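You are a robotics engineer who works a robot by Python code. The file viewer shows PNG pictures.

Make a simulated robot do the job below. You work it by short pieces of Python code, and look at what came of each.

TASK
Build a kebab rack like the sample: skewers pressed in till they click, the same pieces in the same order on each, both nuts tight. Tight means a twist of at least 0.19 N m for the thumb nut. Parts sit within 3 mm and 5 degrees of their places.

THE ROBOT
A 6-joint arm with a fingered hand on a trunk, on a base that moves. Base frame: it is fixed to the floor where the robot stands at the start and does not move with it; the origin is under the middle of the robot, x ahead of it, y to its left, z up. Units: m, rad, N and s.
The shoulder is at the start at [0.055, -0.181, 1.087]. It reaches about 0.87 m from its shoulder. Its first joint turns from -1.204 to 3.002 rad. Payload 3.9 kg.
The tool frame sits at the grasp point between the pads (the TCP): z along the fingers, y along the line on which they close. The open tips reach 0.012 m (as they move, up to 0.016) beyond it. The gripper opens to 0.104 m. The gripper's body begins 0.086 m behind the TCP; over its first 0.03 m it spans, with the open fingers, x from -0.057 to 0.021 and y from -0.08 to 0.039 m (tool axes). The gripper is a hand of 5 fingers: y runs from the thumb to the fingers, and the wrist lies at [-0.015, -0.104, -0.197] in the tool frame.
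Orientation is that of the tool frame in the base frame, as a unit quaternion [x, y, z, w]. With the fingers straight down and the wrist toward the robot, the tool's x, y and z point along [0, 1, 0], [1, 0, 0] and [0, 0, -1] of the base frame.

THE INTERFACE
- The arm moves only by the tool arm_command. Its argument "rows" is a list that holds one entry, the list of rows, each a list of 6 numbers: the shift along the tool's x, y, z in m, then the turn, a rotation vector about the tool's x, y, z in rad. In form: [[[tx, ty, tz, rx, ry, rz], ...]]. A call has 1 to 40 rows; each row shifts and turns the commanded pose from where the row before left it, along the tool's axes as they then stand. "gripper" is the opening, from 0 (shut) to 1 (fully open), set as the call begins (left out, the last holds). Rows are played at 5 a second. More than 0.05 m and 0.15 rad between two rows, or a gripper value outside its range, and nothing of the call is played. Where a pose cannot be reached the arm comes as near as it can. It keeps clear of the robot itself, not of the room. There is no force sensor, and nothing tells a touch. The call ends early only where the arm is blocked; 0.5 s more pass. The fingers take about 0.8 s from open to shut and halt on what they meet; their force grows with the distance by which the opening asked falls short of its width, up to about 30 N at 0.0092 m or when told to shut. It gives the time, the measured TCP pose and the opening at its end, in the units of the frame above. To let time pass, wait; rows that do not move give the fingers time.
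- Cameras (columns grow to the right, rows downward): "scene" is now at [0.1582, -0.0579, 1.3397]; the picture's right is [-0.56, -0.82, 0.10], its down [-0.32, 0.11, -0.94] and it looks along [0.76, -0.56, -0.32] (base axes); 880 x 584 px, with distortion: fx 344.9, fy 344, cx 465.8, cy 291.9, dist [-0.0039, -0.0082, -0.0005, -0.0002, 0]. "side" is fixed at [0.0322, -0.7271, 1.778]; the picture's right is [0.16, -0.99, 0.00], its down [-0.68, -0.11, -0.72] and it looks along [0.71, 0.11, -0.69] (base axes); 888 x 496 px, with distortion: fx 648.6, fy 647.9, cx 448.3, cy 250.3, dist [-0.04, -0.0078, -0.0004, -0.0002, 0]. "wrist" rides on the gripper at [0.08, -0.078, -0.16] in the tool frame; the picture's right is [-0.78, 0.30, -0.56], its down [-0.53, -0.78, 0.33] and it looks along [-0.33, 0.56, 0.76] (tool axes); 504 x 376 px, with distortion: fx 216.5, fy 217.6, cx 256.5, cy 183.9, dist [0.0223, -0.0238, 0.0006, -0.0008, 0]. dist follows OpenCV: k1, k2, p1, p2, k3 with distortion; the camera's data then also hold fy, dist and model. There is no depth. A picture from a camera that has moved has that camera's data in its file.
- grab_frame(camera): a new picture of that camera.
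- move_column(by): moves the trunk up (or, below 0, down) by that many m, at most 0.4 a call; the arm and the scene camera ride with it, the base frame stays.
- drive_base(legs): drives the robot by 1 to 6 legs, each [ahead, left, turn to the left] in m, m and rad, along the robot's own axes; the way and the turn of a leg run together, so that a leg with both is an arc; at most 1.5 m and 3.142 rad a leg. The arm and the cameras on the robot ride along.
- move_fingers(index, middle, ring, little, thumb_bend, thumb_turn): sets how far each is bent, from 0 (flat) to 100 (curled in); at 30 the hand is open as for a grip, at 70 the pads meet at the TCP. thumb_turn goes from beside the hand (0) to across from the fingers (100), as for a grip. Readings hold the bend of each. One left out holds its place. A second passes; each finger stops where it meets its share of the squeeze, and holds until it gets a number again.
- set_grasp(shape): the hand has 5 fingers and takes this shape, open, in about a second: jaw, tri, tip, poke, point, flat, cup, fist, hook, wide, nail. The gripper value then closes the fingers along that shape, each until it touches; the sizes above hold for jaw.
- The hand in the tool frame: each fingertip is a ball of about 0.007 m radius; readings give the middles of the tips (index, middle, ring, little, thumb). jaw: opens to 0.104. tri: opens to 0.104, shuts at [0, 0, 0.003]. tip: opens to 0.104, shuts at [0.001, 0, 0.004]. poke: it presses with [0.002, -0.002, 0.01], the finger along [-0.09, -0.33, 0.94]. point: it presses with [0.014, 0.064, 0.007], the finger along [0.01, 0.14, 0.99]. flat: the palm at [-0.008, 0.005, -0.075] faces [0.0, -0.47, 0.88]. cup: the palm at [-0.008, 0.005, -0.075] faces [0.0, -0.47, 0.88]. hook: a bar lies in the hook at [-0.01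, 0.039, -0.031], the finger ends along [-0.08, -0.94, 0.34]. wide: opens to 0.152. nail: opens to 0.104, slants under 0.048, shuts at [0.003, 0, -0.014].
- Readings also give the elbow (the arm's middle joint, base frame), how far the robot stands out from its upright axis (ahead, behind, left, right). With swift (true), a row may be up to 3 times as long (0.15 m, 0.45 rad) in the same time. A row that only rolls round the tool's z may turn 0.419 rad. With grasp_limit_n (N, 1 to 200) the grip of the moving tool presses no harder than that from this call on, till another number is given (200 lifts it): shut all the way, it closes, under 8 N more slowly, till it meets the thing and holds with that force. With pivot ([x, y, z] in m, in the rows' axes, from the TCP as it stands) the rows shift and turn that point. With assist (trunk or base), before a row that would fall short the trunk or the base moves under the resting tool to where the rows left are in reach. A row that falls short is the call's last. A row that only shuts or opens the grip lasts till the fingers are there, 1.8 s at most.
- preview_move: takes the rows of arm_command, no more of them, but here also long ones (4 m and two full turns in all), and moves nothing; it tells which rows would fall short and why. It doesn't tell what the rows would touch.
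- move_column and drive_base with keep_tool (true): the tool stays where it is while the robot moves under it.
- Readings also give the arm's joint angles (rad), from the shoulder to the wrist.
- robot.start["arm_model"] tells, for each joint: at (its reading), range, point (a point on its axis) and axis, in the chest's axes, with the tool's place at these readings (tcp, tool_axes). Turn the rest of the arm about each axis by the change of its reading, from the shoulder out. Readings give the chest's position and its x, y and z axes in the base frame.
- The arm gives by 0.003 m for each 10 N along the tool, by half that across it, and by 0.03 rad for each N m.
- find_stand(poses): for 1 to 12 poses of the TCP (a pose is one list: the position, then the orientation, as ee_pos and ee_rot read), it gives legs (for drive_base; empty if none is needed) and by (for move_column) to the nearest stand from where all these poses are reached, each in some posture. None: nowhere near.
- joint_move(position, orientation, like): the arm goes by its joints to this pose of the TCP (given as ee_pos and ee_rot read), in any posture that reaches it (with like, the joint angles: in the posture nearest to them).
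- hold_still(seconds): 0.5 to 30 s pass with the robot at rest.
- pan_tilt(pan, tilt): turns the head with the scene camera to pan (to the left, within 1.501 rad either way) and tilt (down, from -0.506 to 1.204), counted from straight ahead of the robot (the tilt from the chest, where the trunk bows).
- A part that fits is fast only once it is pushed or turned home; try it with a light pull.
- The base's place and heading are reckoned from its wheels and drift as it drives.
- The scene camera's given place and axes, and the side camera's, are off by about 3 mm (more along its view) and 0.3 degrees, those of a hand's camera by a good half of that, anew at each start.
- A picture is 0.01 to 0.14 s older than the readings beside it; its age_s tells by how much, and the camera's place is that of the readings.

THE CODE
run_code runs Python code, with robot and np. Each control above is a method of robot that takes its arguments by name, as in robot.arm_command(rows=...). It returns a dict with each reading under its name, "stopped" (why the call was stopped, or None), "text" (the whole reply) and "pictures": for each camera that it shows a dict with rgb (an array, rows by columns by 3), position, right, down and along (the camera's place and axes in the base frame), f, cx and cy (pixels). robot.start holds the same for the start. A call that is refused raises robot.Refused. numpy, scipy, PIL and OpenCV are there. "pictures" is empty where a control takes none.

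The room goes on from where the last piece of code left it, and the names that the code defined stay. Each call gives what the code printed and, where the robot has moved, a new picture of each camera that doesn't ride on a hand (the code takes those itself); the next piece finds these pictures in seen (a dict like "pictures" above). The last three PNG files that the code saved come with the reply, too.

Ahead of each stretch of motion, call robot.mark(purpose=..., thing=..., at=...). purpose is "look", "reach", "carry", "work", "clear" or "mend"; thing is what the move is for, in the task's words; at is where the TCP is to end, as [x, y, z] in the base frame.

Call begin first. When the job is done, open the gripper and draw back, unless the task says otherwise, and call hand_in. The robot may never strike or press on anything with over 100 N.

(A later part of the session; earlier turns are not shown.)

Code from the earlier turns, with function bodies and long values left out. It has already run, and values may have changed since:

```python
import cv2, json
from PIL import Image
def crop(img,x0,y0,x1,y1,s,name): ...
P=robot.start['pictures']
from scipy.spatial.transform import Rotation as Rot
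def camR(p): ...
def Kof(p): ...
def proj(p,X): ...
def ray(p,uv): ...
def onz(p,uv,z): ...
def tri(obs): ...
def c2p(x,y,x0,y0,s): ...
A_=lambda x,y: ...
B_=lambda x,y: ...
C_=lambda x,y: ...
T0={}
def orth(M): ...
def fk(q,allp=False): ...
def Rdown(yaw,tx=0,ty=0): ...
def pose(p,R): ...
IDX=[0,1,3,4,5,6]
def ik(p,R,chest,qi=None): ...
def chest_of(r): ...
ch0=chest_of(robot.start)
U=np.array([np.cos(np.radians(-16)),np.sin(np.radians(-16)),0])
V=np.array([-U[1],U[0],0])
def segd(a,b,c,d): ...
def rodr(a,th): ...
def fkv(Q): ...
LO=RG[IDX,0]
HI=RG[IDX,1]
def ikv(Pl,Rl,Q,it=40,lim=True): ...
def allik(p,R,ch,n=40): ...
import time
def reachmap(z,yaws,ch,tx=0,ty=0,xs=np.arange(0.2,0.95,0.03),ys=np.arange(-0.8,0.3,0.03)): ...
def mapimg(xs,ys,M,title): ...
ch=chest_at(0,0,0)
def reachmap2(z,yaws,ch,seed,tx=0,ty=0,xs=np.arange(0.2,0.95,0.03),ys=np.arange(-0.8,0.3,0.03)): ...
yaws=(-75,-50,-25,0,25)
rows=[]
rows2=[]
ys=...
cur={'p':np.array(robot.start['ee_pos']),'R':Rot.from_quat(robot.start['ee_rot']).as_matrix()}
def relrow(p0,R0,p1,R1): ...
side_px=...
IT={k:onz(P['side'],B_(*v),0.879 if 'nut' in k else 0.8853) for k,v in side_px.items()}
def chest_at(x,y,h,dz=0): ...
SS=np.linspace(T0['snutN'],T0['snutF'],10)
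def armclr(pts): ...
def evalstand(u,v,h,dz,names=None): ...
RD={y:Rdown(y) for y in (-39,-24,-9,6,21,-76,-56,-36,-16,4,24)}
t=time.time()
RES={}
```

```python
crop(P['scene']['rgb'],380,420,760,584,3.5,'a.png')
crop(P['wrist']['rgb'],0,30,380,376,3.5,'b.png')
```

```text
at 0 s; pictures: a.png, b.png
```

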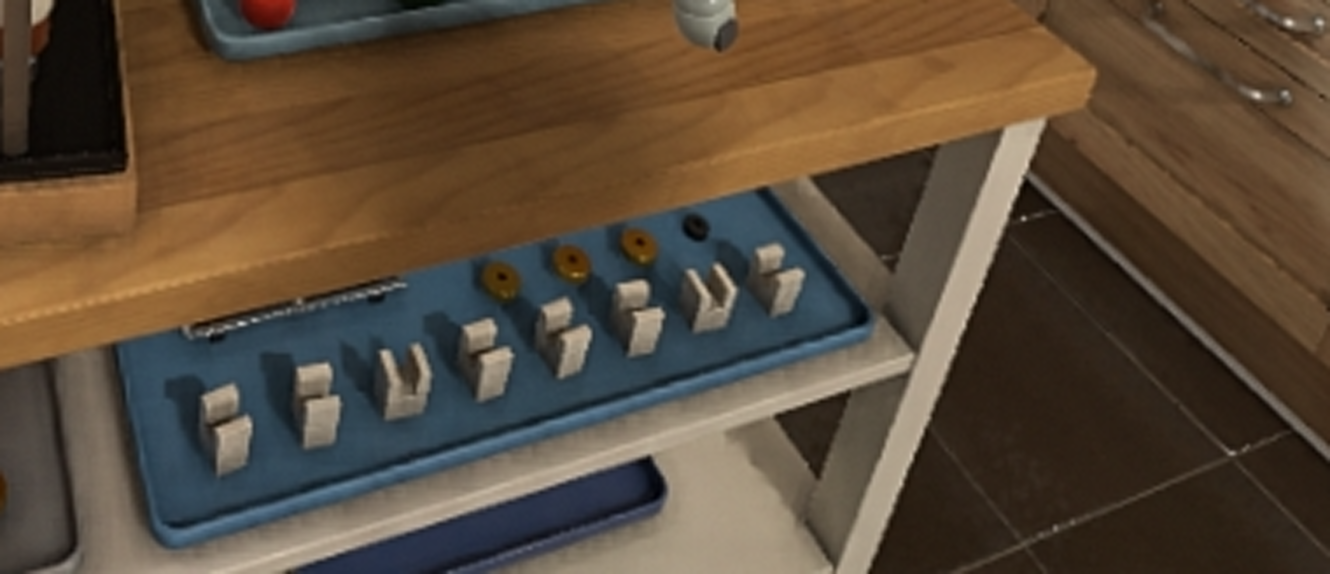

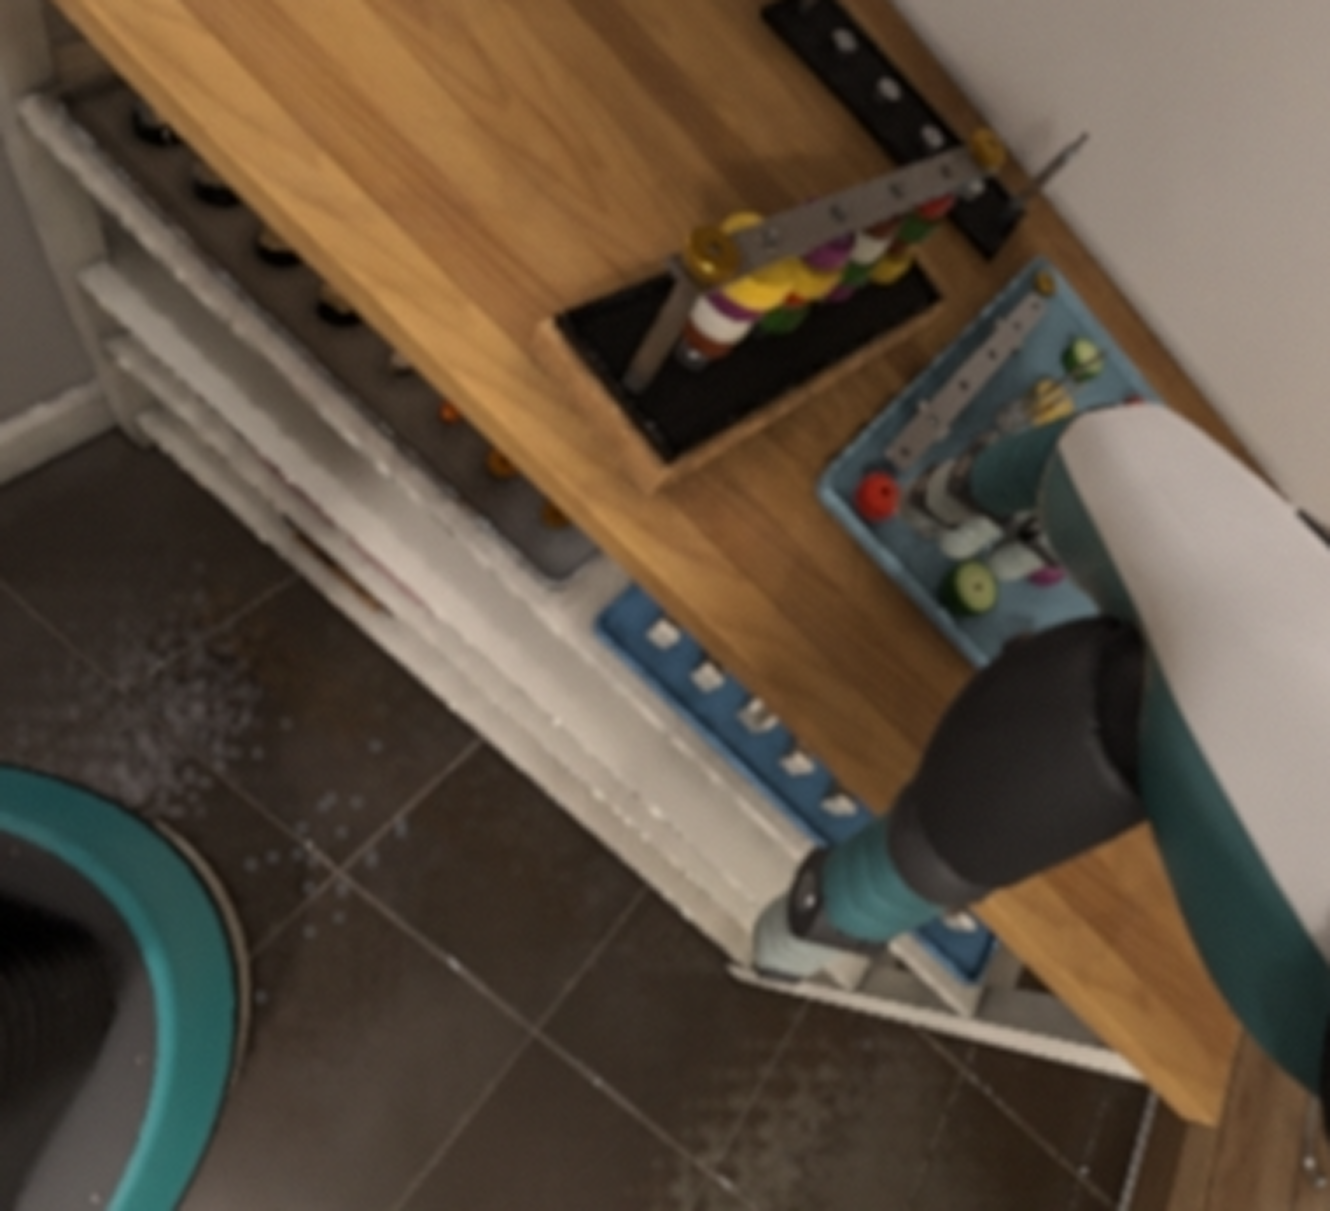

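```python
S_=lambda x,y:c2p(x,y,380,420,3.5);W_=lambda x,y:c2p(x,y,0,30,3.5)
for n,a,b in [('top corner',S_(1095,70),W_(1216,1124)),('shelf1',S_(912,355),W_(972,1014)),('shelf2',S_(832,570),W_(852,988)),('tray corner',S_(175,545),W_(598,628))]:
    X,r=tri([(P['scene'],a),(P['wrist'],b)]);print(n,X,X@U,X@V,r)
for n,b in [('legR',W_(728,970)),('legL',W_(133,445))]:
    X=onz(P['wrist'],b,0);print(n,X,X@U,X@V)
for z in (0.05,0.1,0.2,0.3):
    print(z,[np.linalg.norm(onz(P['wrist'],W_(*b),z)[:2]).round(3) for b in [(160,820),(230,900),(250,990),(235,1050)]],[np.linalg.norm(onz(P['wrist'],W_(*b),z)[:2]).round(3) for b in [(20,768),(150,825),(225,930),(225,1080),(170,1200)]])
```

```text
top corner [ 0.3381 -0.8029  0.8678] 0.5462966606838399 -0.6785922419448933 [array([-0.12,  0.06]), array([0.1, 0.1])]
shelf1 [ 0.3684 -0.7803  0.6147] 0.5691814935417581 -0.6485592245449071 [array([ 0.01, -0.  ]), array([-0., -0.])]
shelf2 [ 0.3661 -0.7727  0.4041] 0.5649366028004879 -0.6418867519454486 [array([-0.35, -0.04]), array([0.08, 0.22])]
tray corner [ 0.5145 -0.3002  0.6284] 0.5773257039652572 -0.146795386559826 [array([-0.54, -0.42]), array([-0.01,  0.42])]
legR [ 0.3571 -0.7912  0.    ] 0.5613059750367806 -0.6621048173789923
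legL [0.6457 0.2738 0.    ] 0.545221952427508 0.44119862657645575
0.05 [np.float64(0.281), np.float64(0.279), np.float64(0.279), np.float64(0.272)] [np.float64(0.286), np.float64(0.272), np.float64(0.265), np.float64(0.27), np.float64(0.277)]
0.1 [np.float64(0.283), np.float64(0.283), np.float64(0.283), np.float64(0.275)] [np.float64(0.282), np.float64(0.274), np.float64(0.27), np.float64(0.272), np.float64(0.274)]
0.2 [np.float64(0.288), np.float64(0.291), np.float64(0.29), np.float64(0.281)] [np.float64(0.278), np.float64(0.28), np.float64(0.28), np.float64(0.277), np.float64(0.271)]
0.3 [np.float64(0.293), np.float64(0.299), np.float64(0.298), np.float64(0.287)] [np.float64(0.275), np.float64(0.286), np.float64(0.289), np.float64(0.283), np.float64(0.27)]
at 0 s; pictures: none, as the robot has not moved
```

```python
LOG=[]
def show(r,keys=('stopped','time_s','ee_pos','ee_rot','gripper_width','bend','joint angles','elbow','robot x, y, heading','chest position')):
    print('; '.join(f'{k}: {r.get(k)}' for k in keys))
robot.mark(purpose='reach',thing='skewer',at=[0.371,-0.325,1.297])
r=robot.move_column(by=0.18);LOG.append(r);print(r['text'])
```

```text
time_s: 2.8
ee_pos: [0.3703, -0.3248, 1.2966]
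ee_rot: [0.707, 0.707, 0.001, -0.003]
gripper_width: 0.1036
shape: jaw
bend: [30.0, 30.0, 30.0, 30.0, 30.0, 97.0]
fingertips: [[0.0061, 0.0582, 0.0035], [-0.0113, 0.0592, 0.0038], [-0.0273, 0.0588, -0.0001], [-0.0432, 0.0577, -0.02], [0.0001, -0.0592, 0.0018]]
joint angles: [0.314, 2.166, 0.0, 1.92, -1.115, 1.051, -2.81]
elbow: [-0.0094, -0.4548, 1.4602]
trunk travel left (down, up): [-0.38, 0.077]
robot x, y, heading: [-0.0024, 0.0027, -0.002]
stands out: [0.447, 0.284, 0.284, 0.537]
chest position: [-0.0259, -0.0053, 1.2756]
chest axes: [[0.9999, 0.0001, -0.0171], [0.0, 1.0, 0.0038], [0.0171, -0.0038, 0.9998]]
head pan, tilt: [-0.606, 0.187]
at 3 s; pictures: scene, side
```

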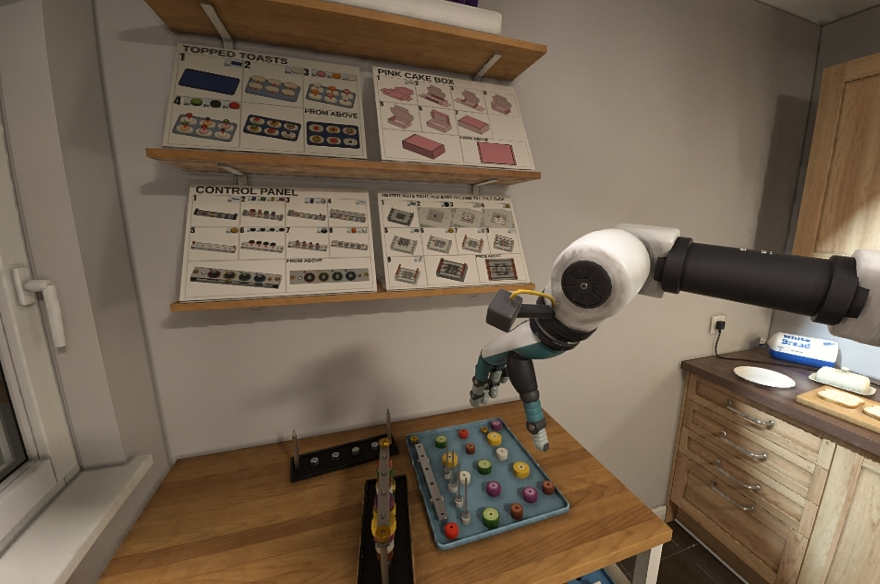

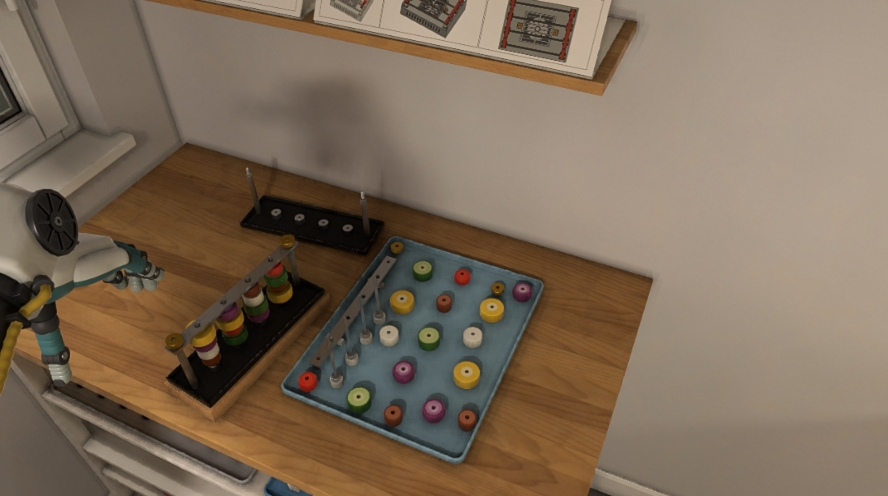

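```python
def grab(c):
    r=robot.grab_frame(camera=c);return r['pictures'][c]
s1=grab('side');s2=grab('side');sc1=grab('scene');w1=grab('wrist')
print(np.abs(s1['rgb'].astype(float)-s2['rgb']).mean(), sc1['position'],sc1['along'])
ch1=chest_of(LOG[-1])
def chest_at(x,y,h,dz=0.18):
    Rz=Rot.from_euler('z',h,degrees=True).as_matrix()
    dx=np.interp(dz,[0,.1,.18,.26],[.044,.016,0,-.008])
    return np.array([x,y,dz-0.18])+Rz@(ch1[0]-np.array([-0.0024-dx,0.0027,0])),Rz@ch1[1]
def evalpts(u,v,h,L,dz=0.18):
    b=u*U+v*V;ch=chest_at(b[0],b[1],h-16,dz)
    G=np.array([l[0] for l in L]);Rl=np.array([ch[1].T@l[1] for l in L])
    Q,e,pts,sv=ikv((G-ch[0])@ch[1],Rl,np.tile([0.8,0.5,1.4,0.1,-1.5,0.3],(len(L),1)),16)
    c=armclr(pts@ch[1].T+ch[0])
    return Q,e,sv,c,pts@ch[1].T+ch[0]
L=[(np.r_[IT[k][:2],z],Rdown(-9)) for k in ('sock1','sock2','sock3','sock4') for z in (0.91,1.02)]
for dz in (0.18,0.22):
  for h in (15,20,25,30,35,40):
    s=''
    for v in (-0.1,-0.05,0,0.05,0.1,0.15,0.2):
        Q,e,sv,c,_=evalpts(0.262,v,h,L,dz)
        s+=(f' v{v}: sv{sv.min():.3f} c{c.min():.3f} |' if e.max()<5e-4 else f' v{v}: miss {e.max():.3f}     |')
    print(dz,h,s)
crop(s1['rgb'],300,290,410,400,9,'a.png')
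crop(sc1['rgb'],280,400,580,560,4.5,'b.png')
```

```text
0.7989622687203333 [ 0.0756 -0.0588  1.542 ] [ 0.8048 -0.5585 -0.2009]
0.18 15  v-0.1: miss 0.075     | v-0.05: miss 0.057     | v0: miss 0.109     | v0.05: miss 0.017     | v0.1: miss 0.007     | v0.15: miss 0.020     | v0.2: miss 0.029     |
0.18 20  v-0.1: miss 0.062     | v-0.05: miss 0.042     | v0: miss 0.017     | v0.05: sv0.003 c0.038 | v0.1: sv0.034 c0.030 | v0.15: sv0.024 c0.037 | v0.2: miss 0.004     |
0.18 25  v-0.1: miss 0.144     | v-0.05: miss 0.046     | v0: miss 0.001     | v0.05: sv0.046 c0.006 | v0.1: sv0.053 c0.002 | v0.15: sv0.045 c0.009 | v0.2: sv0.032 c0.026 |
0.18 30  v-0.1: miss 0.027     | v-0.05: miss 0.014     | v0: sv0.044 c-0.001 | v0.05: sv0.064 c-0.014 | v0.1: sv0.062 c-0.018 | v0.15: sv0.055 c-0.012 | v0.2: sv0.044 c0.004 |
0.18 35  v-0.1: miss 0.012     | v-0.05: sv0.038 c0.006 | v0: sv0.063 c-0.016 | v0.05: sv0.071 c-0.027 | v0.1: sv0.064 c-0.029 | v0.15: sv0.055 c-0.023 | v0.2: sv0.046 c-0.009 |
0.18 40  v-0.1: sv0.022 c0.017 | v-0.05: sv0.058 c-0.011 | v0: sv0.072 c-0.029 | v0.05: sv0.063 c-0.038 | v0.1: sv0.052 c-0.039 | v0.15: sv0.040 c-0.031 | v0.2: sv0.028 c-0.014 |
0.22 15  v-0.1: miss 0.086     | v-0.05: miss 0.069     | v0: miss 0.052     | v0.05: miss 0.146     | v0.1: miss 0.024     | v0.15: miss 0.036     | v0.2: miss 0.034     |
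0.22 20  v-0.1: miss 0.074     | v-0.05: miss 0.055     | v0: miss 0.039     | v0.05: miss 0.096     | v0.1: miss 0.010     | v0.15: miss 0.015     | v0.2: miss 0.025     |
0.22 25  v-0.1: miss 0.061     | v-0.05: miss 0.034     | v0: miss 0.017     | v0.05: miss 0.001     | v0.1: sv0.031 c0.048 | v0.15: sv0.019 c0.051 | v0.2: miss 0.008     |
0.22 30  v-0.1: miss 0.151     | v-0.05: miss 0.117     | v0: miss 0.013     | v0.05: sv0.045 c0.029 | v0.1: sv0.050 c0.024 | v0.15: sv0.041 c0.030 | v0.2: sv0.026 c0.046 |
0.22 35  v-0.1: miss 0.029     | v-0.05: miss 0.006     | v0: sv0.044 c0.024 | v0.05: sv0.063 c0.012 | v0.1: sv0.058 c0.009 | v0.15: sv0.050 c0.014 | v0.2: sv0.038 c0.026 |
0.22 40  v-0.1: miss 0.021     | v-0.05: sv0.037 c0.028 | v0: sv0.062 c0.008 | v0.05: sv0.067 c-0.002 | v0.1: sv0.057 c-0.004 | v0.15: sv0.046 c0.003 | v0.2: sv0.036 c0.017 |
at 3 s; pictures: a.png, b.png
```

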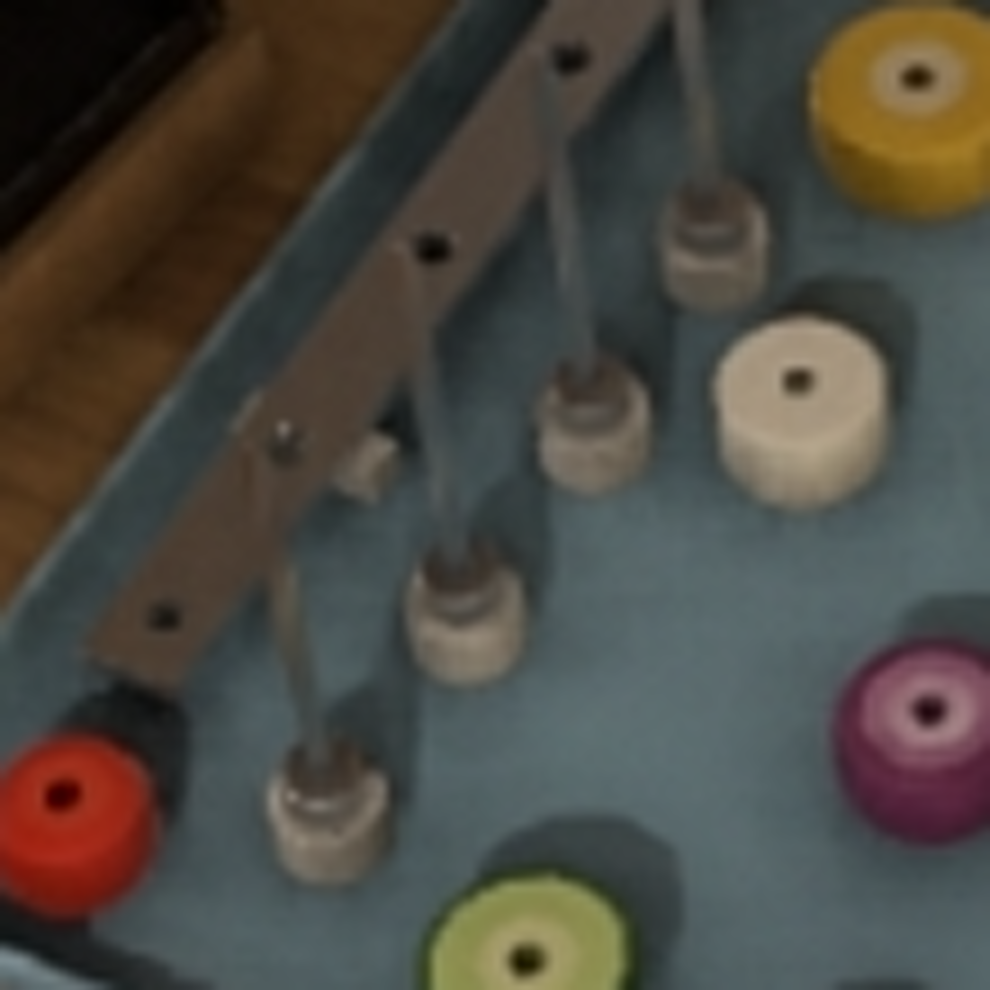

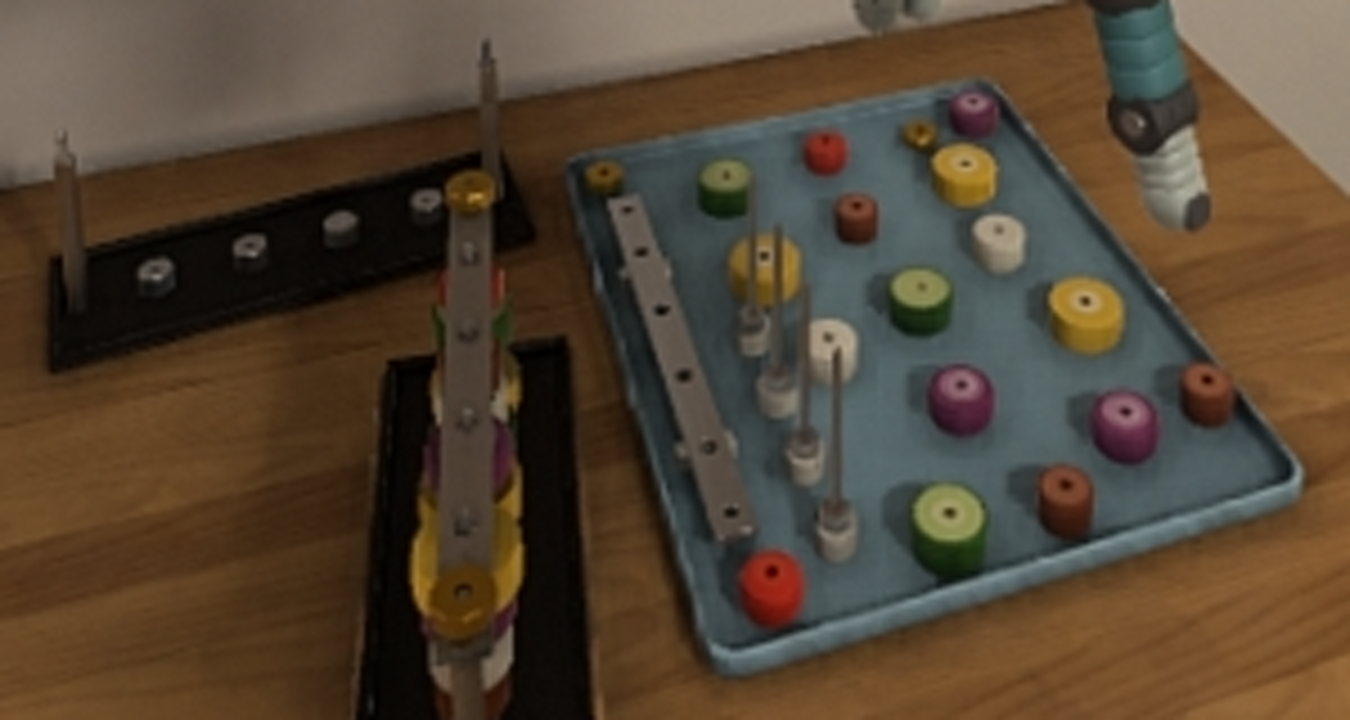

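```python
def armpts(r):
    ch=chest_of(r);q=np.array(r['joint angles']);p,R,pts=fk(q,True)
    return pts@ch[1].T+ch[0],ch[1]@p+ch[0]
pts,tcp=armpts(LOG[-1]);print(pts,tcp)
def overlay(p,spheres,s=1.5,box=None):
    im=cv2.resize(p['rgb'],None,fx=s,fy=s,interpolation=cv2.INTER_CUBIC).copy()
    for X,rad in spheres:
        d=X-p['position'];dist=np.linalg.norm(d);d/=dist
        if d@p['along']<0.3: continue
        a=np.cross(d,[0,0,1]);a/=np.linalg.norm(a);b=np.cross(d,a)
        th=np.linspace(0,2*np.pi,40)[:,None]
        uv=(proj(p,X+rad*(np.cos(th)*a+np.sin(th)*b))+.5)*s-.5
        cv2.polylines(im,[np.round(uv*16).astype(np.int32)],True,(0,255,0),1,cv2.LINE_AA,4)
    if box: im=im[int(box[1]*s):int(box[3]*s),int(box[0]*s):int(box[2]*s)]
    return im
sp=[(pts[5],0.045),(pts[4],0.035),((pts[4]+pts[5])/2,0.025),(pts[3],0.05),(pts[6],0.04)]
Image.fromarray(overlay(sc1,sp,2.5,(440,180,880,480))).save('a.png')
Image.fromarray(overlay(s1,sp,2.5,(0,150,300,496))).save('b.png')
```

```text
[[ 0.013  -0.1129  1.2758]
 [ 0.013  -0.1826  1.2758]
 [-0.0034 -0.2648  1.3291]
 [-0.013  -0.4567  1.4619]
 [ 0.0847 -0.4525  1.489 ]
 [ 0.2653 -0.3358  1.496 ]
 [ 0.2982 -0.3358  1.4519]] [ 0.3687 -0.3206  1.2982]
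at 3 s; pictures: a.png, b.png
```

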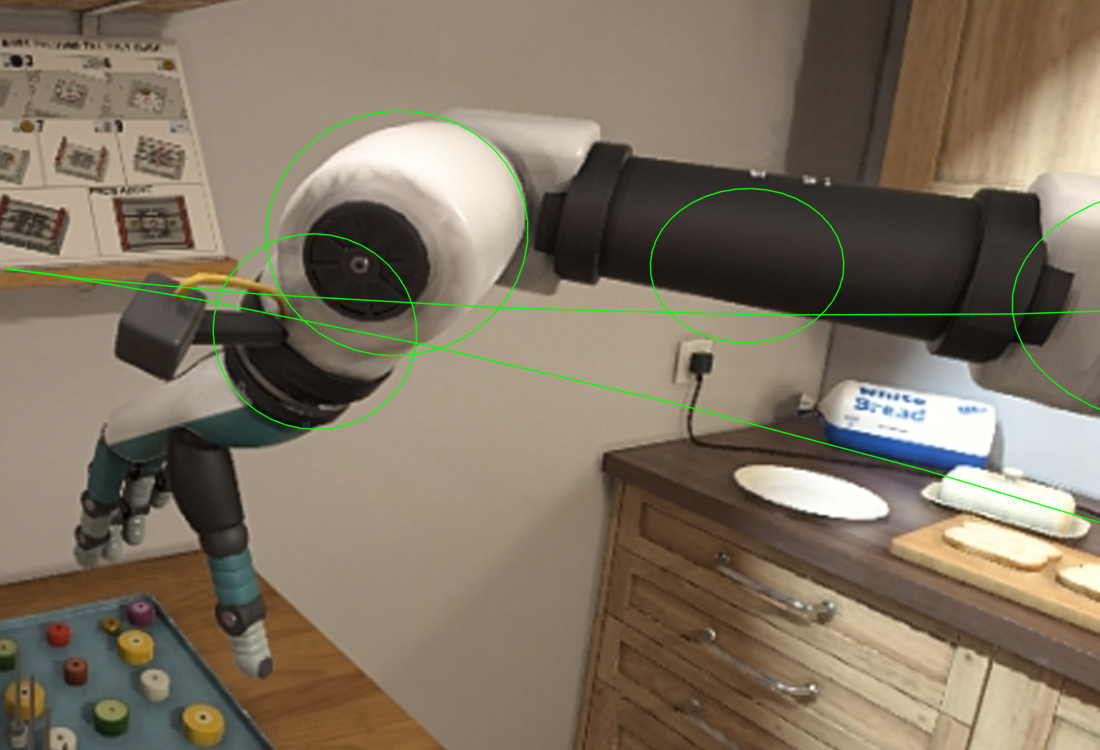

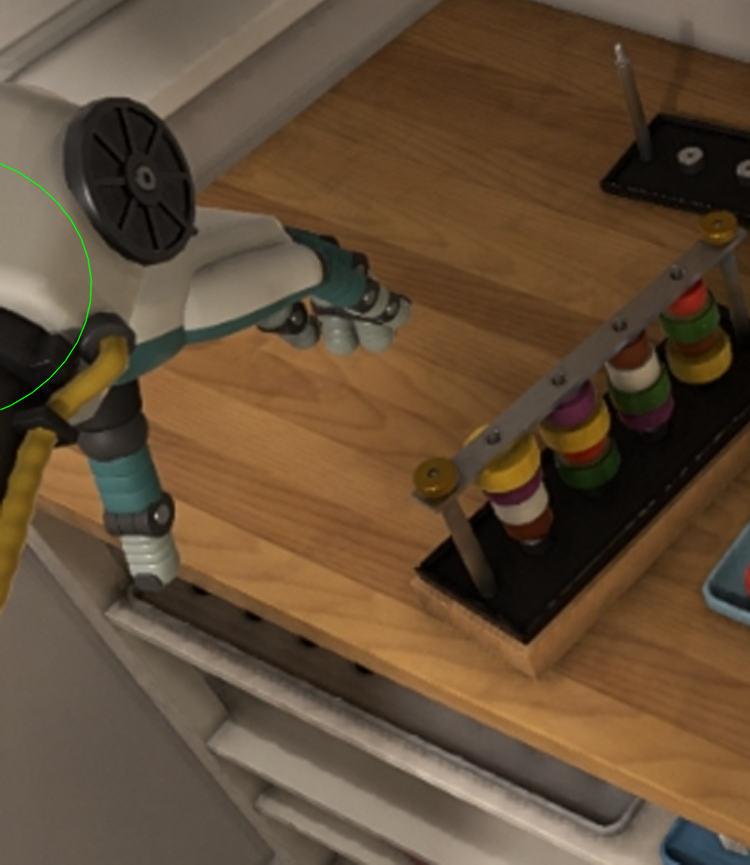

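```python
CAMT=np.array([0.08,-0.078,-0.16])+0.012*np.array([0.33,-0.56,-0.76])
def bodyspheres(pts,G,Rw):
    # pts: n x 6 x 3 (joints 1,2,4,5,6,7) in world
    t=np.linspace(0,1,6)[None,:,None]
    ua=pts[:,1][:,None]*(1-t)+pts[:,2][:,None]*t
    fa=pts[:,3][:,None]*(1-t)+pts[:,4][:,None]*t
    hs=np.array([CAMT,[0.045,-0.085,-0.17],[-0.015,-0.04,-0.125],[-0.015,-0.005,-0.10],[-0.015,0.025,-0.08]])
    H=G[:,None]+np.einsum('nij,kj->nki',Rw,hs)
    A=np.concatenate([ua,((pts[:,2]+pts[:,3])/2)[:,None],fa,pts[:,5:6],H],1)
    rad=np.r_[0.055,0.05,0.05,0.05,0.055,0.06,0.05,0.042,0.036,0.036,0.04,0.05,0.055,0.045,0.028,0.02,0.045,0.043,0.04]
    return A,rad
SS=np.linspace(T0['snutN'],T0['snutF'],14);SS[1:-1,2]=1.007
def clr(A,rad):
    d=A[:,:,None]-SS[None,None];d[...,2]=np.maximum(d[...,2],0)
    c=np.linalg.norm(d,axis=3).min(2)-rad-0.012
    ct=np.where(A@U>0.5,A[...,2]-0.885-rad,1)
    cs=np.hypot(np.maximum(0.98-A@U,0),np.maximum(1.33-A[...,2],0))-rad
    return np.minimum(np.minimum(c,ct),cs).min(1)
SEED=np.array([0.8,0.5,1.4,0.1,-1.5,0.3])
def evalch(ch,G,Rw,it=14,seed=None):
    G=np.array(G,float);Rw=np.array(Rw)
    Q,e,pts,sv=ikv((G-ch[0])@ch[1],ch[1].T@Rw,np.tile(SEED if seed is None else seed,(len(G),1)),it)
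    pw=pts@ch[1].T+ch[0];c=clr(*bodyspheres(pw,G,Rw))
    return Q,e,sv,c,np.minimum(Q-LO,HI-Q).min(1),pw
L=[]
for k in IT:
    if k.startswith('sock'): ys=(5,15,25);zs=(0.91,1.03)
    elif k.startswith('post'): continue
    elif k.startswith('sk'): ys=(-66,-56,-46);zs=(0.916,1.0)
    elif k=='bar': ys=(75,);zs=(0.88,1.0)
    else: ys=(-66,-46,-26,-6,14);zs=(0.877,0.99)
    for y in ys:
        for z in zs: L.append((k,y,np.r_[IT[k][:2],z]))
GL=np.array([l[2] for l in L]);RL=np.array([Rdown(l[1]) for l in L])
TAB={};t=time.time()
for v in np.arange(-0.25,0.26,0.025):
    for h in range(-20,46,5):
        b=0.262*U+v*V
        Q,e,sv,c,m,_=evalch(chest_at(b[0],b[1],h-16),GL,RL)
        ok=(e<5e-4)&(sv>0.03)&(c>0.012)&(m>0.05);ok=ok[0::2]&ok[1::2]
        o={}
        for l,k in zip(L[0::2],ok):
            if k:o.setdefault(l[0],[]).append(l[1])
        TAB[round(v,3),h]=o
print(time.time()-t)
for k in IT:
    if not k.startswith(('sock','post')): print(k,[sum(1 for o in TAB.values() if k in o and s in o) for s in ('sock1','sock2','sock3','sock4')],sum(1 for o in TAB.values() if k in o))
for key,o in TAB.items():
    rk=[k[-1] for k in o if k.startswith('sock')]
    if len(rk)>=2 and len(o)-len(rk)>=9 or len(rk)==4 and len(o)>9: print(key,rk,[k for k in o if not k.startswith('sock')])
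```

```text
23.375959873199463
nutA [25, 35, 53, 61] 74
nutB [5, 11, 16, 24] 51
redN [0, 0, 0, 5] 106
greenN [0, 0, 0, 0] 120
brownN [0, 0, 0, 0] 122
purpleN [0, 0, 0, 0] 130
brownR [0, 0, 0, 0] 126
purpleM [0, 0, 0, 0] 156
yellowN [0, 0, 0, 0] 140
whiteL [2, 4, 4, 9] 185
greenM [1, 2, 2, 3] 173
whiteR [3, 5, 3, 4] 137
yellowL [25, 32, 30, 35] 191
brownF [15, 22, 25, 31] 136
yellowF [5, 10, 14, 22] 85
greenF [30, 37, 48, 55] 107
redF [14, 22, 30, 39] 72
purpleF [1, 5, 9, 17] 34
sk1 [0, 0, 0, 0] 80
sk2 [0, 0, 0, 0] 109
sk3 [1, 3, 4, 4] 138
sk4 [11, 16, 13, 17] 159
bar [12, 18, 22, 30] 89
(np.float64(-0.175), 40) ['3', '4'] ['nutA', 'nutB', 'yellowL', 'brownF', 'yellowF', 'greenF', 'redF', 'purpleF', 'bar']
(np.float64(-0.125), 35) ['3', '4'] ['nutA', 'nutB', 'yellowL', 'brownF', 'yellowF', 'greenF', 'redF', 'purpleF', 'sk4', 'bar']
(np.float64(-0.1), 35) ['2', '3', '4'] ['nutA', 'nutB', 'yellowL', 'brownF', 'yellowF', 'greenF', 'redF', 'purpleF', 'sk4', 'bar']
(np.float64(-0.1), 40) ['1', '2', '3', '4'] ['nutA', 'nutB', 'yellowL', 'greenF', 'redF', 'purpleF']
(np.float64(-0.075), 30) ['3', '4'] ['nutA', 'nutB', 'yellowL', 'brownF', 'yellowF', 'greenF', 'redF', 'sk3', 'sk4', 'bar']
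(np.float64(-0.075), 35) ['2', '3', '4'] ['nutA', 'nutB', 'yellowL', 'brownF', 'yellowF', 'greenF', 'redF', 'purpleF', 'bar']
(np.float64(-0.05), 30) ['2', '3', '4'] ['nutA', 'nutB', 'yellowL', 'brownF', 'yellowF', 'greenF', 'redF', 'sk4', 'bar']
(np.float64(-0.05), 35) ['1', '2', '3', '4'] ['nutA', 'nutB', 'yellowL', 'brownF', 'greenF', 'redF', 'bar']
(np.float64(-0.025), 25) ['3', '4'] ['nutA', 'whiteL', 'greenM', 'whiteR', 'yellowL', 'brownF', 'yellowF', 'greenF', 'redF', 'sk3', 'sk4', 'bar']
(np.float64(-0.025), 30) ['2', '3', '4'] ['nutA', 'nutB', 'yellowL', 'brownF', 'yellowF', 'greenF', 'redF', 'sk4', 'bar']
(np.float64(-0.0), 25) ['2', '3', '4'] ['nutA', 'whiteL', 'whiteR', 'yellowL', 'brownF', 'yellowF', 'greenF', 'redF', 'sk3', 'sk4', 'bar']
(np.float64(-0.0), 30) ['1', '2', '3', '4'] ['nutA', 'yellowL', 'brownF', 'yellowF', 'greenF', 'redF', 'sk4', 'bar']
(np.float64(0.025), 25) ['1', '2', '3', '4'] ['nutA', 'whiteL', 'yellowL', 'brownF', 'yellowF', 'greenF', 'sk4', 'bar']
(np.float64(0.025), 30) ['1', '2', '3', '4'] ['nutA', 'yellowL', 'brownF', 'yellowF', 'greenF', 'redF', 'bar']
(np.float64(0.05), 25) ['1', '2', '3', '4'] ['nutA', 'yellowL', 'brownF', 'yellowF', 'greenF', 'sk4', 'bar']
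(np.float64(0.05), 30) ['1', '2', '3', '4'] ['nutA', 'yellowL', 'brownF', 'yellowF', 'greenF', 'redF', 'bar']
(np.float64(0.075), 25) ['1', '2', '3', '4'] ['nutA', 'yellowL', 'brownF', 'greenF', 'sk4', 'bar']
(np.float64(0.1), 20) ['1', '2', '3'] ['whiteL', 'greenM', 'whiteR', 'yellowL', 'brownF', 'greenF', 'sk3', 'sk4', 'bar']
at 3 s; pictures: none, as the robot has not moved
```

```python
for h in range(-20,36,5): print(h,{k:v for k,v in TAB[0.025,h].items()})
tp=np.array([0.50,-0.45,1.12]);tR=Rdown(-45)
Q,e,sv,c,m,pw=evalch(ch1,[tp],[tR],30);print(Q,e,sv,c,m,pw[0,2])
qa=np.array(LOG[-1]['joint angles'])[IDX]
QQ=np.linspace(qa,Q[0],11);p,R,pts,_=fkv(QQ);print(np.c_[p@ch1[1].T+ch1[0],pts[:,2]@ch1[1].T+ch1[0]])
```

```text
-20 {'redN': [14], 'greenN': [-46, -26, -6, 14], 'brownN': [-66, -46, -26, -6, 14], 'purpleN': [-66, -46, -26, -6, 14], 'brownR': [-66, -46, -26, -6, 14], 'purpleM': [-66, -46, -26, -6, 14], 'yellowN': [-66, -46, -26], 'whiteL': [-46, -26, -6, 14], 'greenM': [-66, -46, -26, -6]}
-15 {'redN': [-6, 14], 'greenN': [-66, -46, -26, -6, 14], 'brownN': [-66, -46, -26, -6, 14], 'purpleN': [-66, -46, -26, -6, 14], 'brownR': [-66, -46, -26, -6, 14], 'purpleM': [-66, -46, -26, -6, 14], 'yellowN': [-66, -46, -26, -6], 'whiteL': [-66, -46, -26, -6, 14], 'greenM': [-66, -46, -26, -6], 'yellowL': [-26], 'sk3': [-46], 'sk4': [-66, -56, -46]}
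-10 {'redN': [-26, -6, 14], 'greenN': [-66, -46, -26, -6, 14], 'brownN': [-66, -46, -26, -6, 14], 'purpleN': [-66, -46, -26, -6, 14], 'brownR': [-66, -46, -26, -6, 14], 'purpleM': [-66, -46, -26, -6, 14], 'yellowN': [-66, -46, -26, -6], 'whiteL': [-66, -46, -26, -6, 14], 'greenM': [-66, -46, -26, -6, 14], 'yellowL': [-46, -26, -6], 'sk1': [-56, -46], 'sk2': [-66, -56, -46], 'sk3': [-56, -46], 'sk4': [-56, -46]}
-5 {'redN': [-26, -6, 14], 'greenN': [-66, -46, -26, -6, 14], 'brownN': [-66, -46, -26, -6, 14], 'purpleN': [-66, -46, -26, -6, 14], 'brownR': [-66, -46, -26, -6, 14], 'purpleM': [-66, -46, -26, -6, 14], 'yellowN': [-66, -46, -26, -6, 14], 'whiteL': [-66, -46, -26, -6, 14], 'greenM': [-66, -46, -26, -6, 14], 'whiteR': [-66, -46, -26], 'yellowL': [-66, -46, -26, -6, 14], 'sk1': [-66, -56, -46], 'sk2': [-66, -56, -46], 'sk3': [-66, -56, -46], 'sk4': [-66, -56, -46]}
0 {'redN': [-26, -6, 14], 'greenN': [-66, -46, -26, -6, 14], 'brownN': [-66, -46, -26], 'purpleN': [-66, -46, -26, -6, 14], 'brownR': [-66, -46, -26, -6, 14], 'purpleM': [-66, -46, -26, -6, 14], 'yellowN': [-66, -46, -26, -6, 14], 'whiteL': [-66, -46, -26, -6, 14], 'greenM': [-66, -46, -26, -6, 14], 'whiteR': [-66, -46, -26, -6], 'yellowL': [-66, -46, -26, -6, 14], 'brownF': [-46, -26], 'sk1': [-66, -56, -46], 'sk2': [-66, -56, -46], 'sk3': [-66, -56, -46], 'sk4': [-66, -56, -46]}
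5 {'redN': [-26, -6, 14], 'greenN': [-66, -46], 'brownN': [-66], 'purpleN': [-66], 'brownR': [-66], 'purpleM': [-66, -46, -26, -6, 14], 'yellowN': [-66, -46, -26, -6, 14], 'whiteL': [-66, -46, -26, -6, 14], 'greenM': [-66, -46, -26, -6, 14], 'whiteR': [-66, -46, -26, -6], 'yellowL': [-66, -46, -26, -6, 14], 'brownF': [-66, -46, -26, -6], 'sk1': [-66, -56, -46], 'sk2': [-66, -56, -46], 'sk3': [-66, -56, -46], 'sk4': [-66, -56, -46]}
10 {'redN': [-26], 'purpleM': [-66, -46], 'yellowN': [-66, -46, -26, -6, 14], 'whiteL': [-66, -46, -26, -6, 14], 'greenM': [-66, -46, -26, -6, 14], 'whiteR': [-66, -46, -26, -6], 'yellowL': [-66, -46, -26, -6, 14], 'brownF': [-66, -46, -26, -6], 'sk1': [-46], 'sk2': [-66, -56, -46], 'sk3': [-66, -56, -46], 'sk4': [-66, -56, -46]}
15 {'purpleM': [-66], 'yellowN': [-66], 'whiteL': [-66, -46, -26, -6, 14], 'greenM': [-66, -46, -26, -6, 14], 'whiteR': [-66, -46, -26, -6, 14], 'yellowL': [-66, -46, -26, -6, 14], 'brownF': [-66, -46, -26, -6, 14], 'greenF': [-46, -26], 'sk2': [-56, -46], 'sk3': [-66, -56, -46], 'sk4': [-66, -56, -46], 'bar': [75]}
20 {'whiteL': [-66, -46], 'greenM': [-66, -46], 'whiteR': [-66, -46, 14], 'yellowL': [-66, -46, -26, -6, 14], 'brownF': [-66, -46, -26, -6, 14], 'yellowF': [-66, -46, -26], 'greenF': [-66, -46, -26, -6], 'sk3': [-56, -46], 'sk4': [-66, -56, -46], 'bar': [75]}
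25 {'nutA': [-46, -26, -6], 'whiteL': [-66], 'yellowL': [-66, -46, -26, -6, 14], 'brownF': [-66, -46, -26, -6, 14], 'yellowF': [-66, -46, -26], 'greenF': [-66, -46, -26, -6], 'sk4': [-66, -56, -46], 'bar': [75], 'sock1': [5], 'sock2': [5, 15], 'sock3': [5, 15], 'sock4': [5]}
30 {'nutA': [-46, -26, -6], 'yellowL': [-66], 'brownF': [-66], 'yellowF': [-66], 'greenF': [-66, -46, -26, -6, 14], 'redF': [-46, -26], 'bar': [75], 'sock1': [5, 15, 25], 'sock2': [15, 25], 'sock3': [5, 15, 25], 'sock4': [5, 15]}
35 {'nutA': [-46, -26, -6, 14], 'greenF': [-66, -46, -26, -6, 14], 'redF': [-66, -46, -26], 'sock1': [25], 'sock2': [25], 'sock3': [15, 25], 'sock4': [5, 15, 25]}
[[ 0.7214  0.5247  1.7845  0.0814 -1.9783  0.5982]] [0.] [0.0654] [0.2567] [0.0289] [ 0.2213 -0.3484  1.077 ]
[[ 0.3687 -0.3206  1.2982 -0.013  -0.4567  1.4619]
 [ 0.4193 -0.2644  1.3594 -0.0049 -0.4833  1.4161]
 [ 0.4463 -0.2517  1.4541  0.0083 -0.5019  1.3679]
 [ 0.4514 -0.2956  1.5457  0.0263 -0.5118  1.3189]
 [ 0.4448 -0.3861  1.5977  0.0486 -0.513   1.2709]
 [ 0.4393 -0.4936  1.5884  0.0746 -0.5052  1.2252]
 [ 0.4441 -0.5823  1.519   0.1033 -0.4888  1.1835]
 [ 0.4601 -0.6242  1.4103  0.1336 -0.4641  1.1469]
 [ 0.481  -0.6091  1.2919  0.1643 -0.4319  1.1165]
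 [ 0.4971 -0.5445  1.19    0.194  -0.393   1.0931]
 [ 0.5    -0.45    1.12    0.2213 -0.3484  1.077 ]]
at 3 s; pictures: none, as the robot has not moved
```

```python
def full(q): 
    o=np.zeros(7);o[IDX]=q;return [float(a) for a in o]
tp=np.array([0.51,-0.47,1.09]);tR=Rdown(-45)
Q,e,sv,c,m,pw=evalch(ch1,[tp],[tR],30);print(Q,e,sv,c,m)
robot.mark(purpose='reach',thing='skewer',at=list(map(float,tp)))
r=robot.joint_move(position=list(map(float,tp)),orientation=list(map(float,Rot.from_matrix(tR).as_quat())),like=full(Q[0]));LOG.append(r);print(r['text'])
r=robot.pan_tilt(pan=-0.606,tilt=0.65);LOG.append(r)
r=robot.set_grasp(shape='tip');LOG.append(r);print(r['text'])
w2=grab('wrist');crop(w2['rgb'],0,0,504,376,2.5,'a.png')
```

```text
[[ 0.6674  0.5611  1.7184  0.1206 -1.8631  0.6221]] [0.] [0.0691] [0.2362] [0.1441]
time_s: 9.6
ee_pos: [0.5092, -0.4706, 1.0897]
ee_rot: [0.924, 0.382, 0.0, 0.0]
gripper_width: 0.1037
shape: jaw
bend: [30.0, 30.0, 30.0, 30.0, 30.0, 97.0]
fingertips: [[0.0061, 0.0582, 0.0035], [-0.0113, 0.0592, 0.0038], [-0.0273, 0.0588, -0.0001], [-0.0432, 0.0577, -0.02], [0.0001, -0.0592, 0.0018]]
joint angles: [0.66, 0.565, 0.0, 1.738, 0.122, -1.873, 0.628]
elbow: [0.2056, -0.3616, 1.0738]
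trunk travel left (down, up): [-0.38, 0.077]
robot x, y, heading: [-0.0024, 0.0027, -0.002]
stands out: [0.567, 0.284, 0.284, 0.552]
chest position: [-0.0242, -0.0047, 1.2767]
chest axes: [[0.9998, 0.0001, -0.018], [0.0, 1.0, 0.0034], [0.018, -0.0034, 0.9998]]
head pan, tilt: [-0.606, 0.187]
time_s: 11.8
ee_pos: [0.5102, -0.4714, 1.0903]
ee_rot: [0.924, 0.382, 0.0, 0.0]
gripper_width: 0.1023
shape: tip
bend: [31.0, 92.0, 92.0, 93.0, 33.0, 97.0]
fingertips: [[0.0, 0.0573, 0.003], [-0.0099, -0.0043, -0.045], [-0.025, -0.0079, -0.0492], [-0.0366, -0.0073, -0.0564], [0.0001, -0.0592, 0.0018]]
joint angles: [0.66, 0.564, 0.0, 1.74, 0.12, -1.874, 0.627]
elbow: [0.204, -0.3589, 1.0691]
trunk travel left (down, up): [-0.38, 0.077]
robot x, y, heading: [-0.0024, 0.0027, -0.002]
stands out: [0.561, 0.284, 0.284, 0.53]
chest position: [-0.0241, -0.0047, 1.2767]
chest axes: [[0.9998, 0.0001, -0.018], [0.0, 1.0, 0.0033], [0.018, -0.0033, 0.9998]]
head pan, tilt: [-0.606, 0.649]
at 12 s; pictures: scene, side, a.png
```

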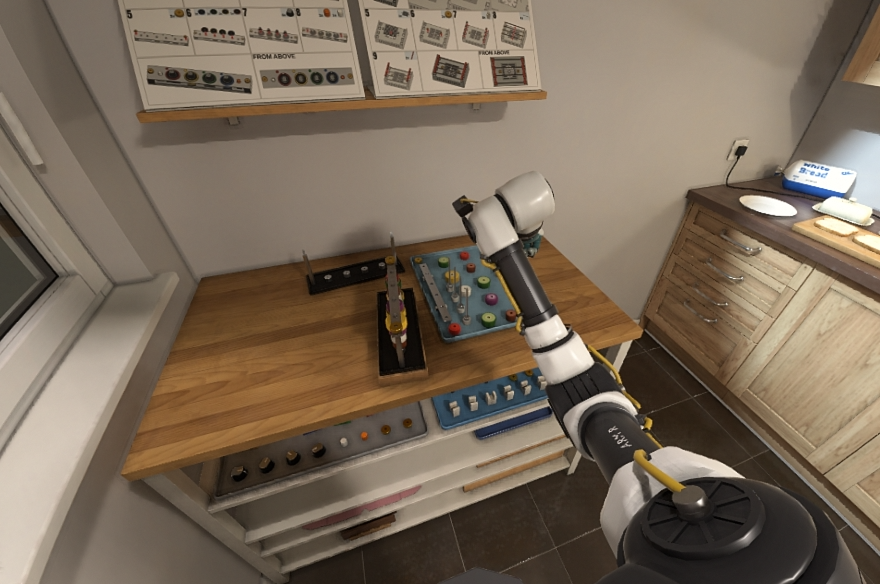

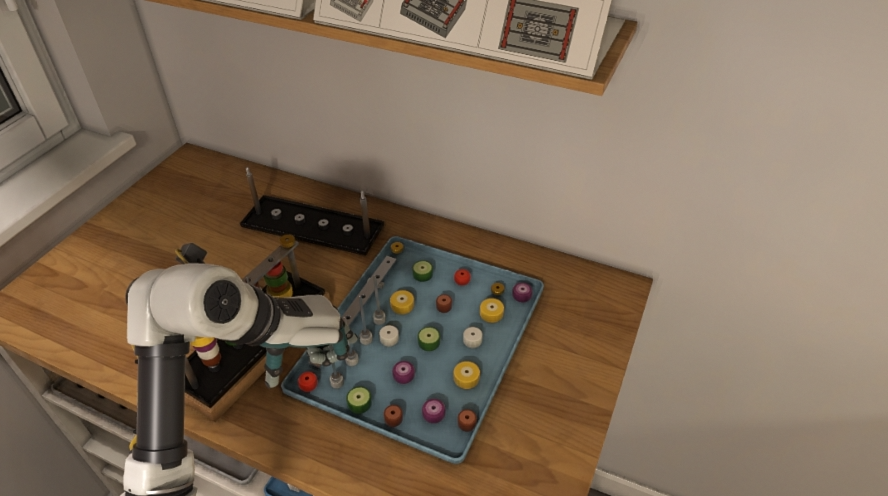

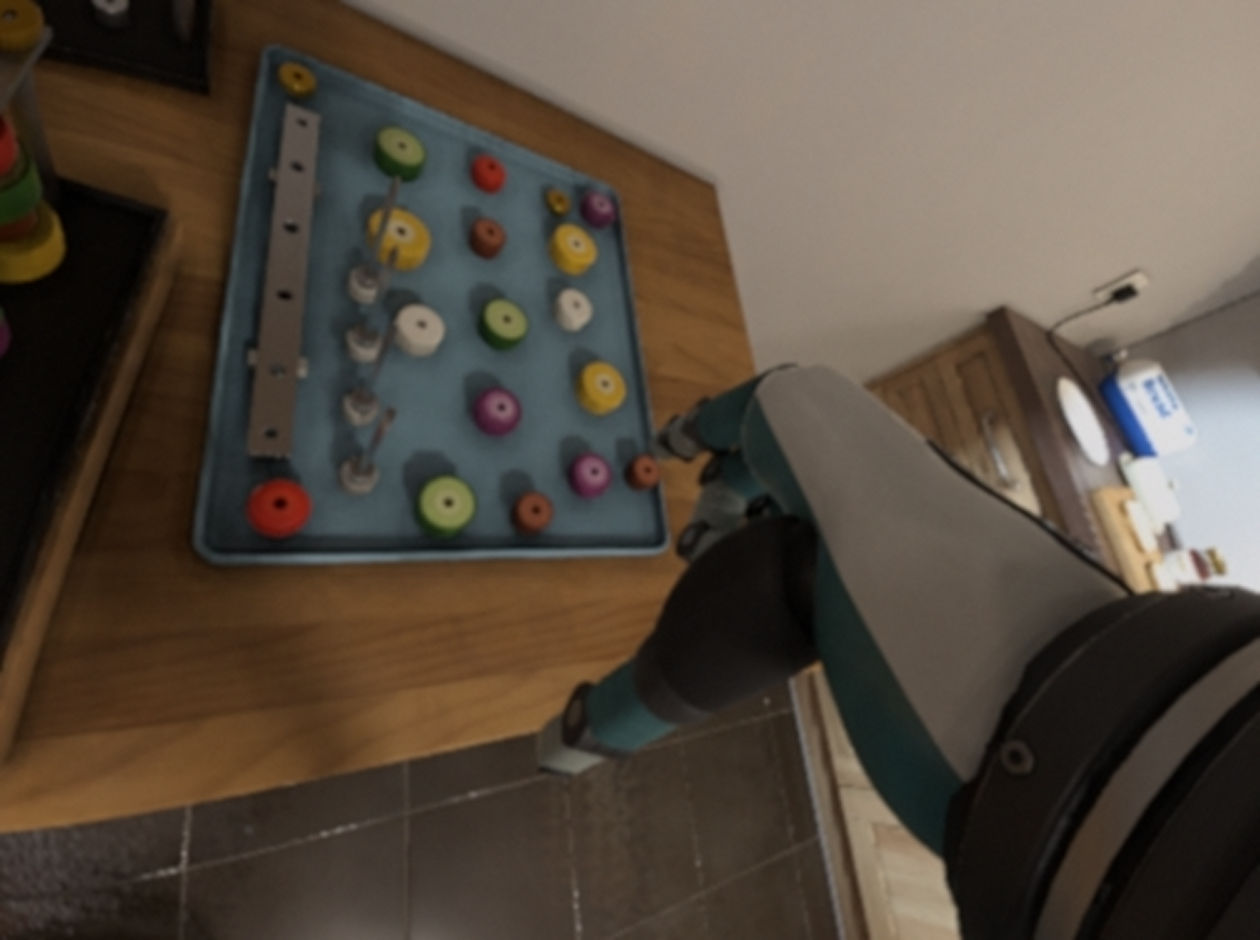

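```python
sc2=grab('scene');sd2=grab('side')
for n,uv,z in [('legR',(570,475),0),('top L',(123,468),0.865),('top R',(642,328),0.865)]:
    X=onz(sc2,uv,z);print(n,X,X@U,X@V)
crop(sc2['rgb'],200,400,620,584,3,'a.png')
crop(w2['rgb'],90,50,200,220,7,'b.png')
crop(sd2['rgb'],230,280,370,400,8,'c.png')
```

```text
legR [ 0.3581 -0.8005  0.    ] 0.5649094589276898 -0.6707728979854953
top L [0.6554 0.2907 0.865 ] 0.5498757467276287 0.46008805526411534
top R [ 0.3435 -0.8159  0.865 ] 0.5551147572685333 -0.689553317543086
at 12 s; pictures: a.png, b.png, c.png
```

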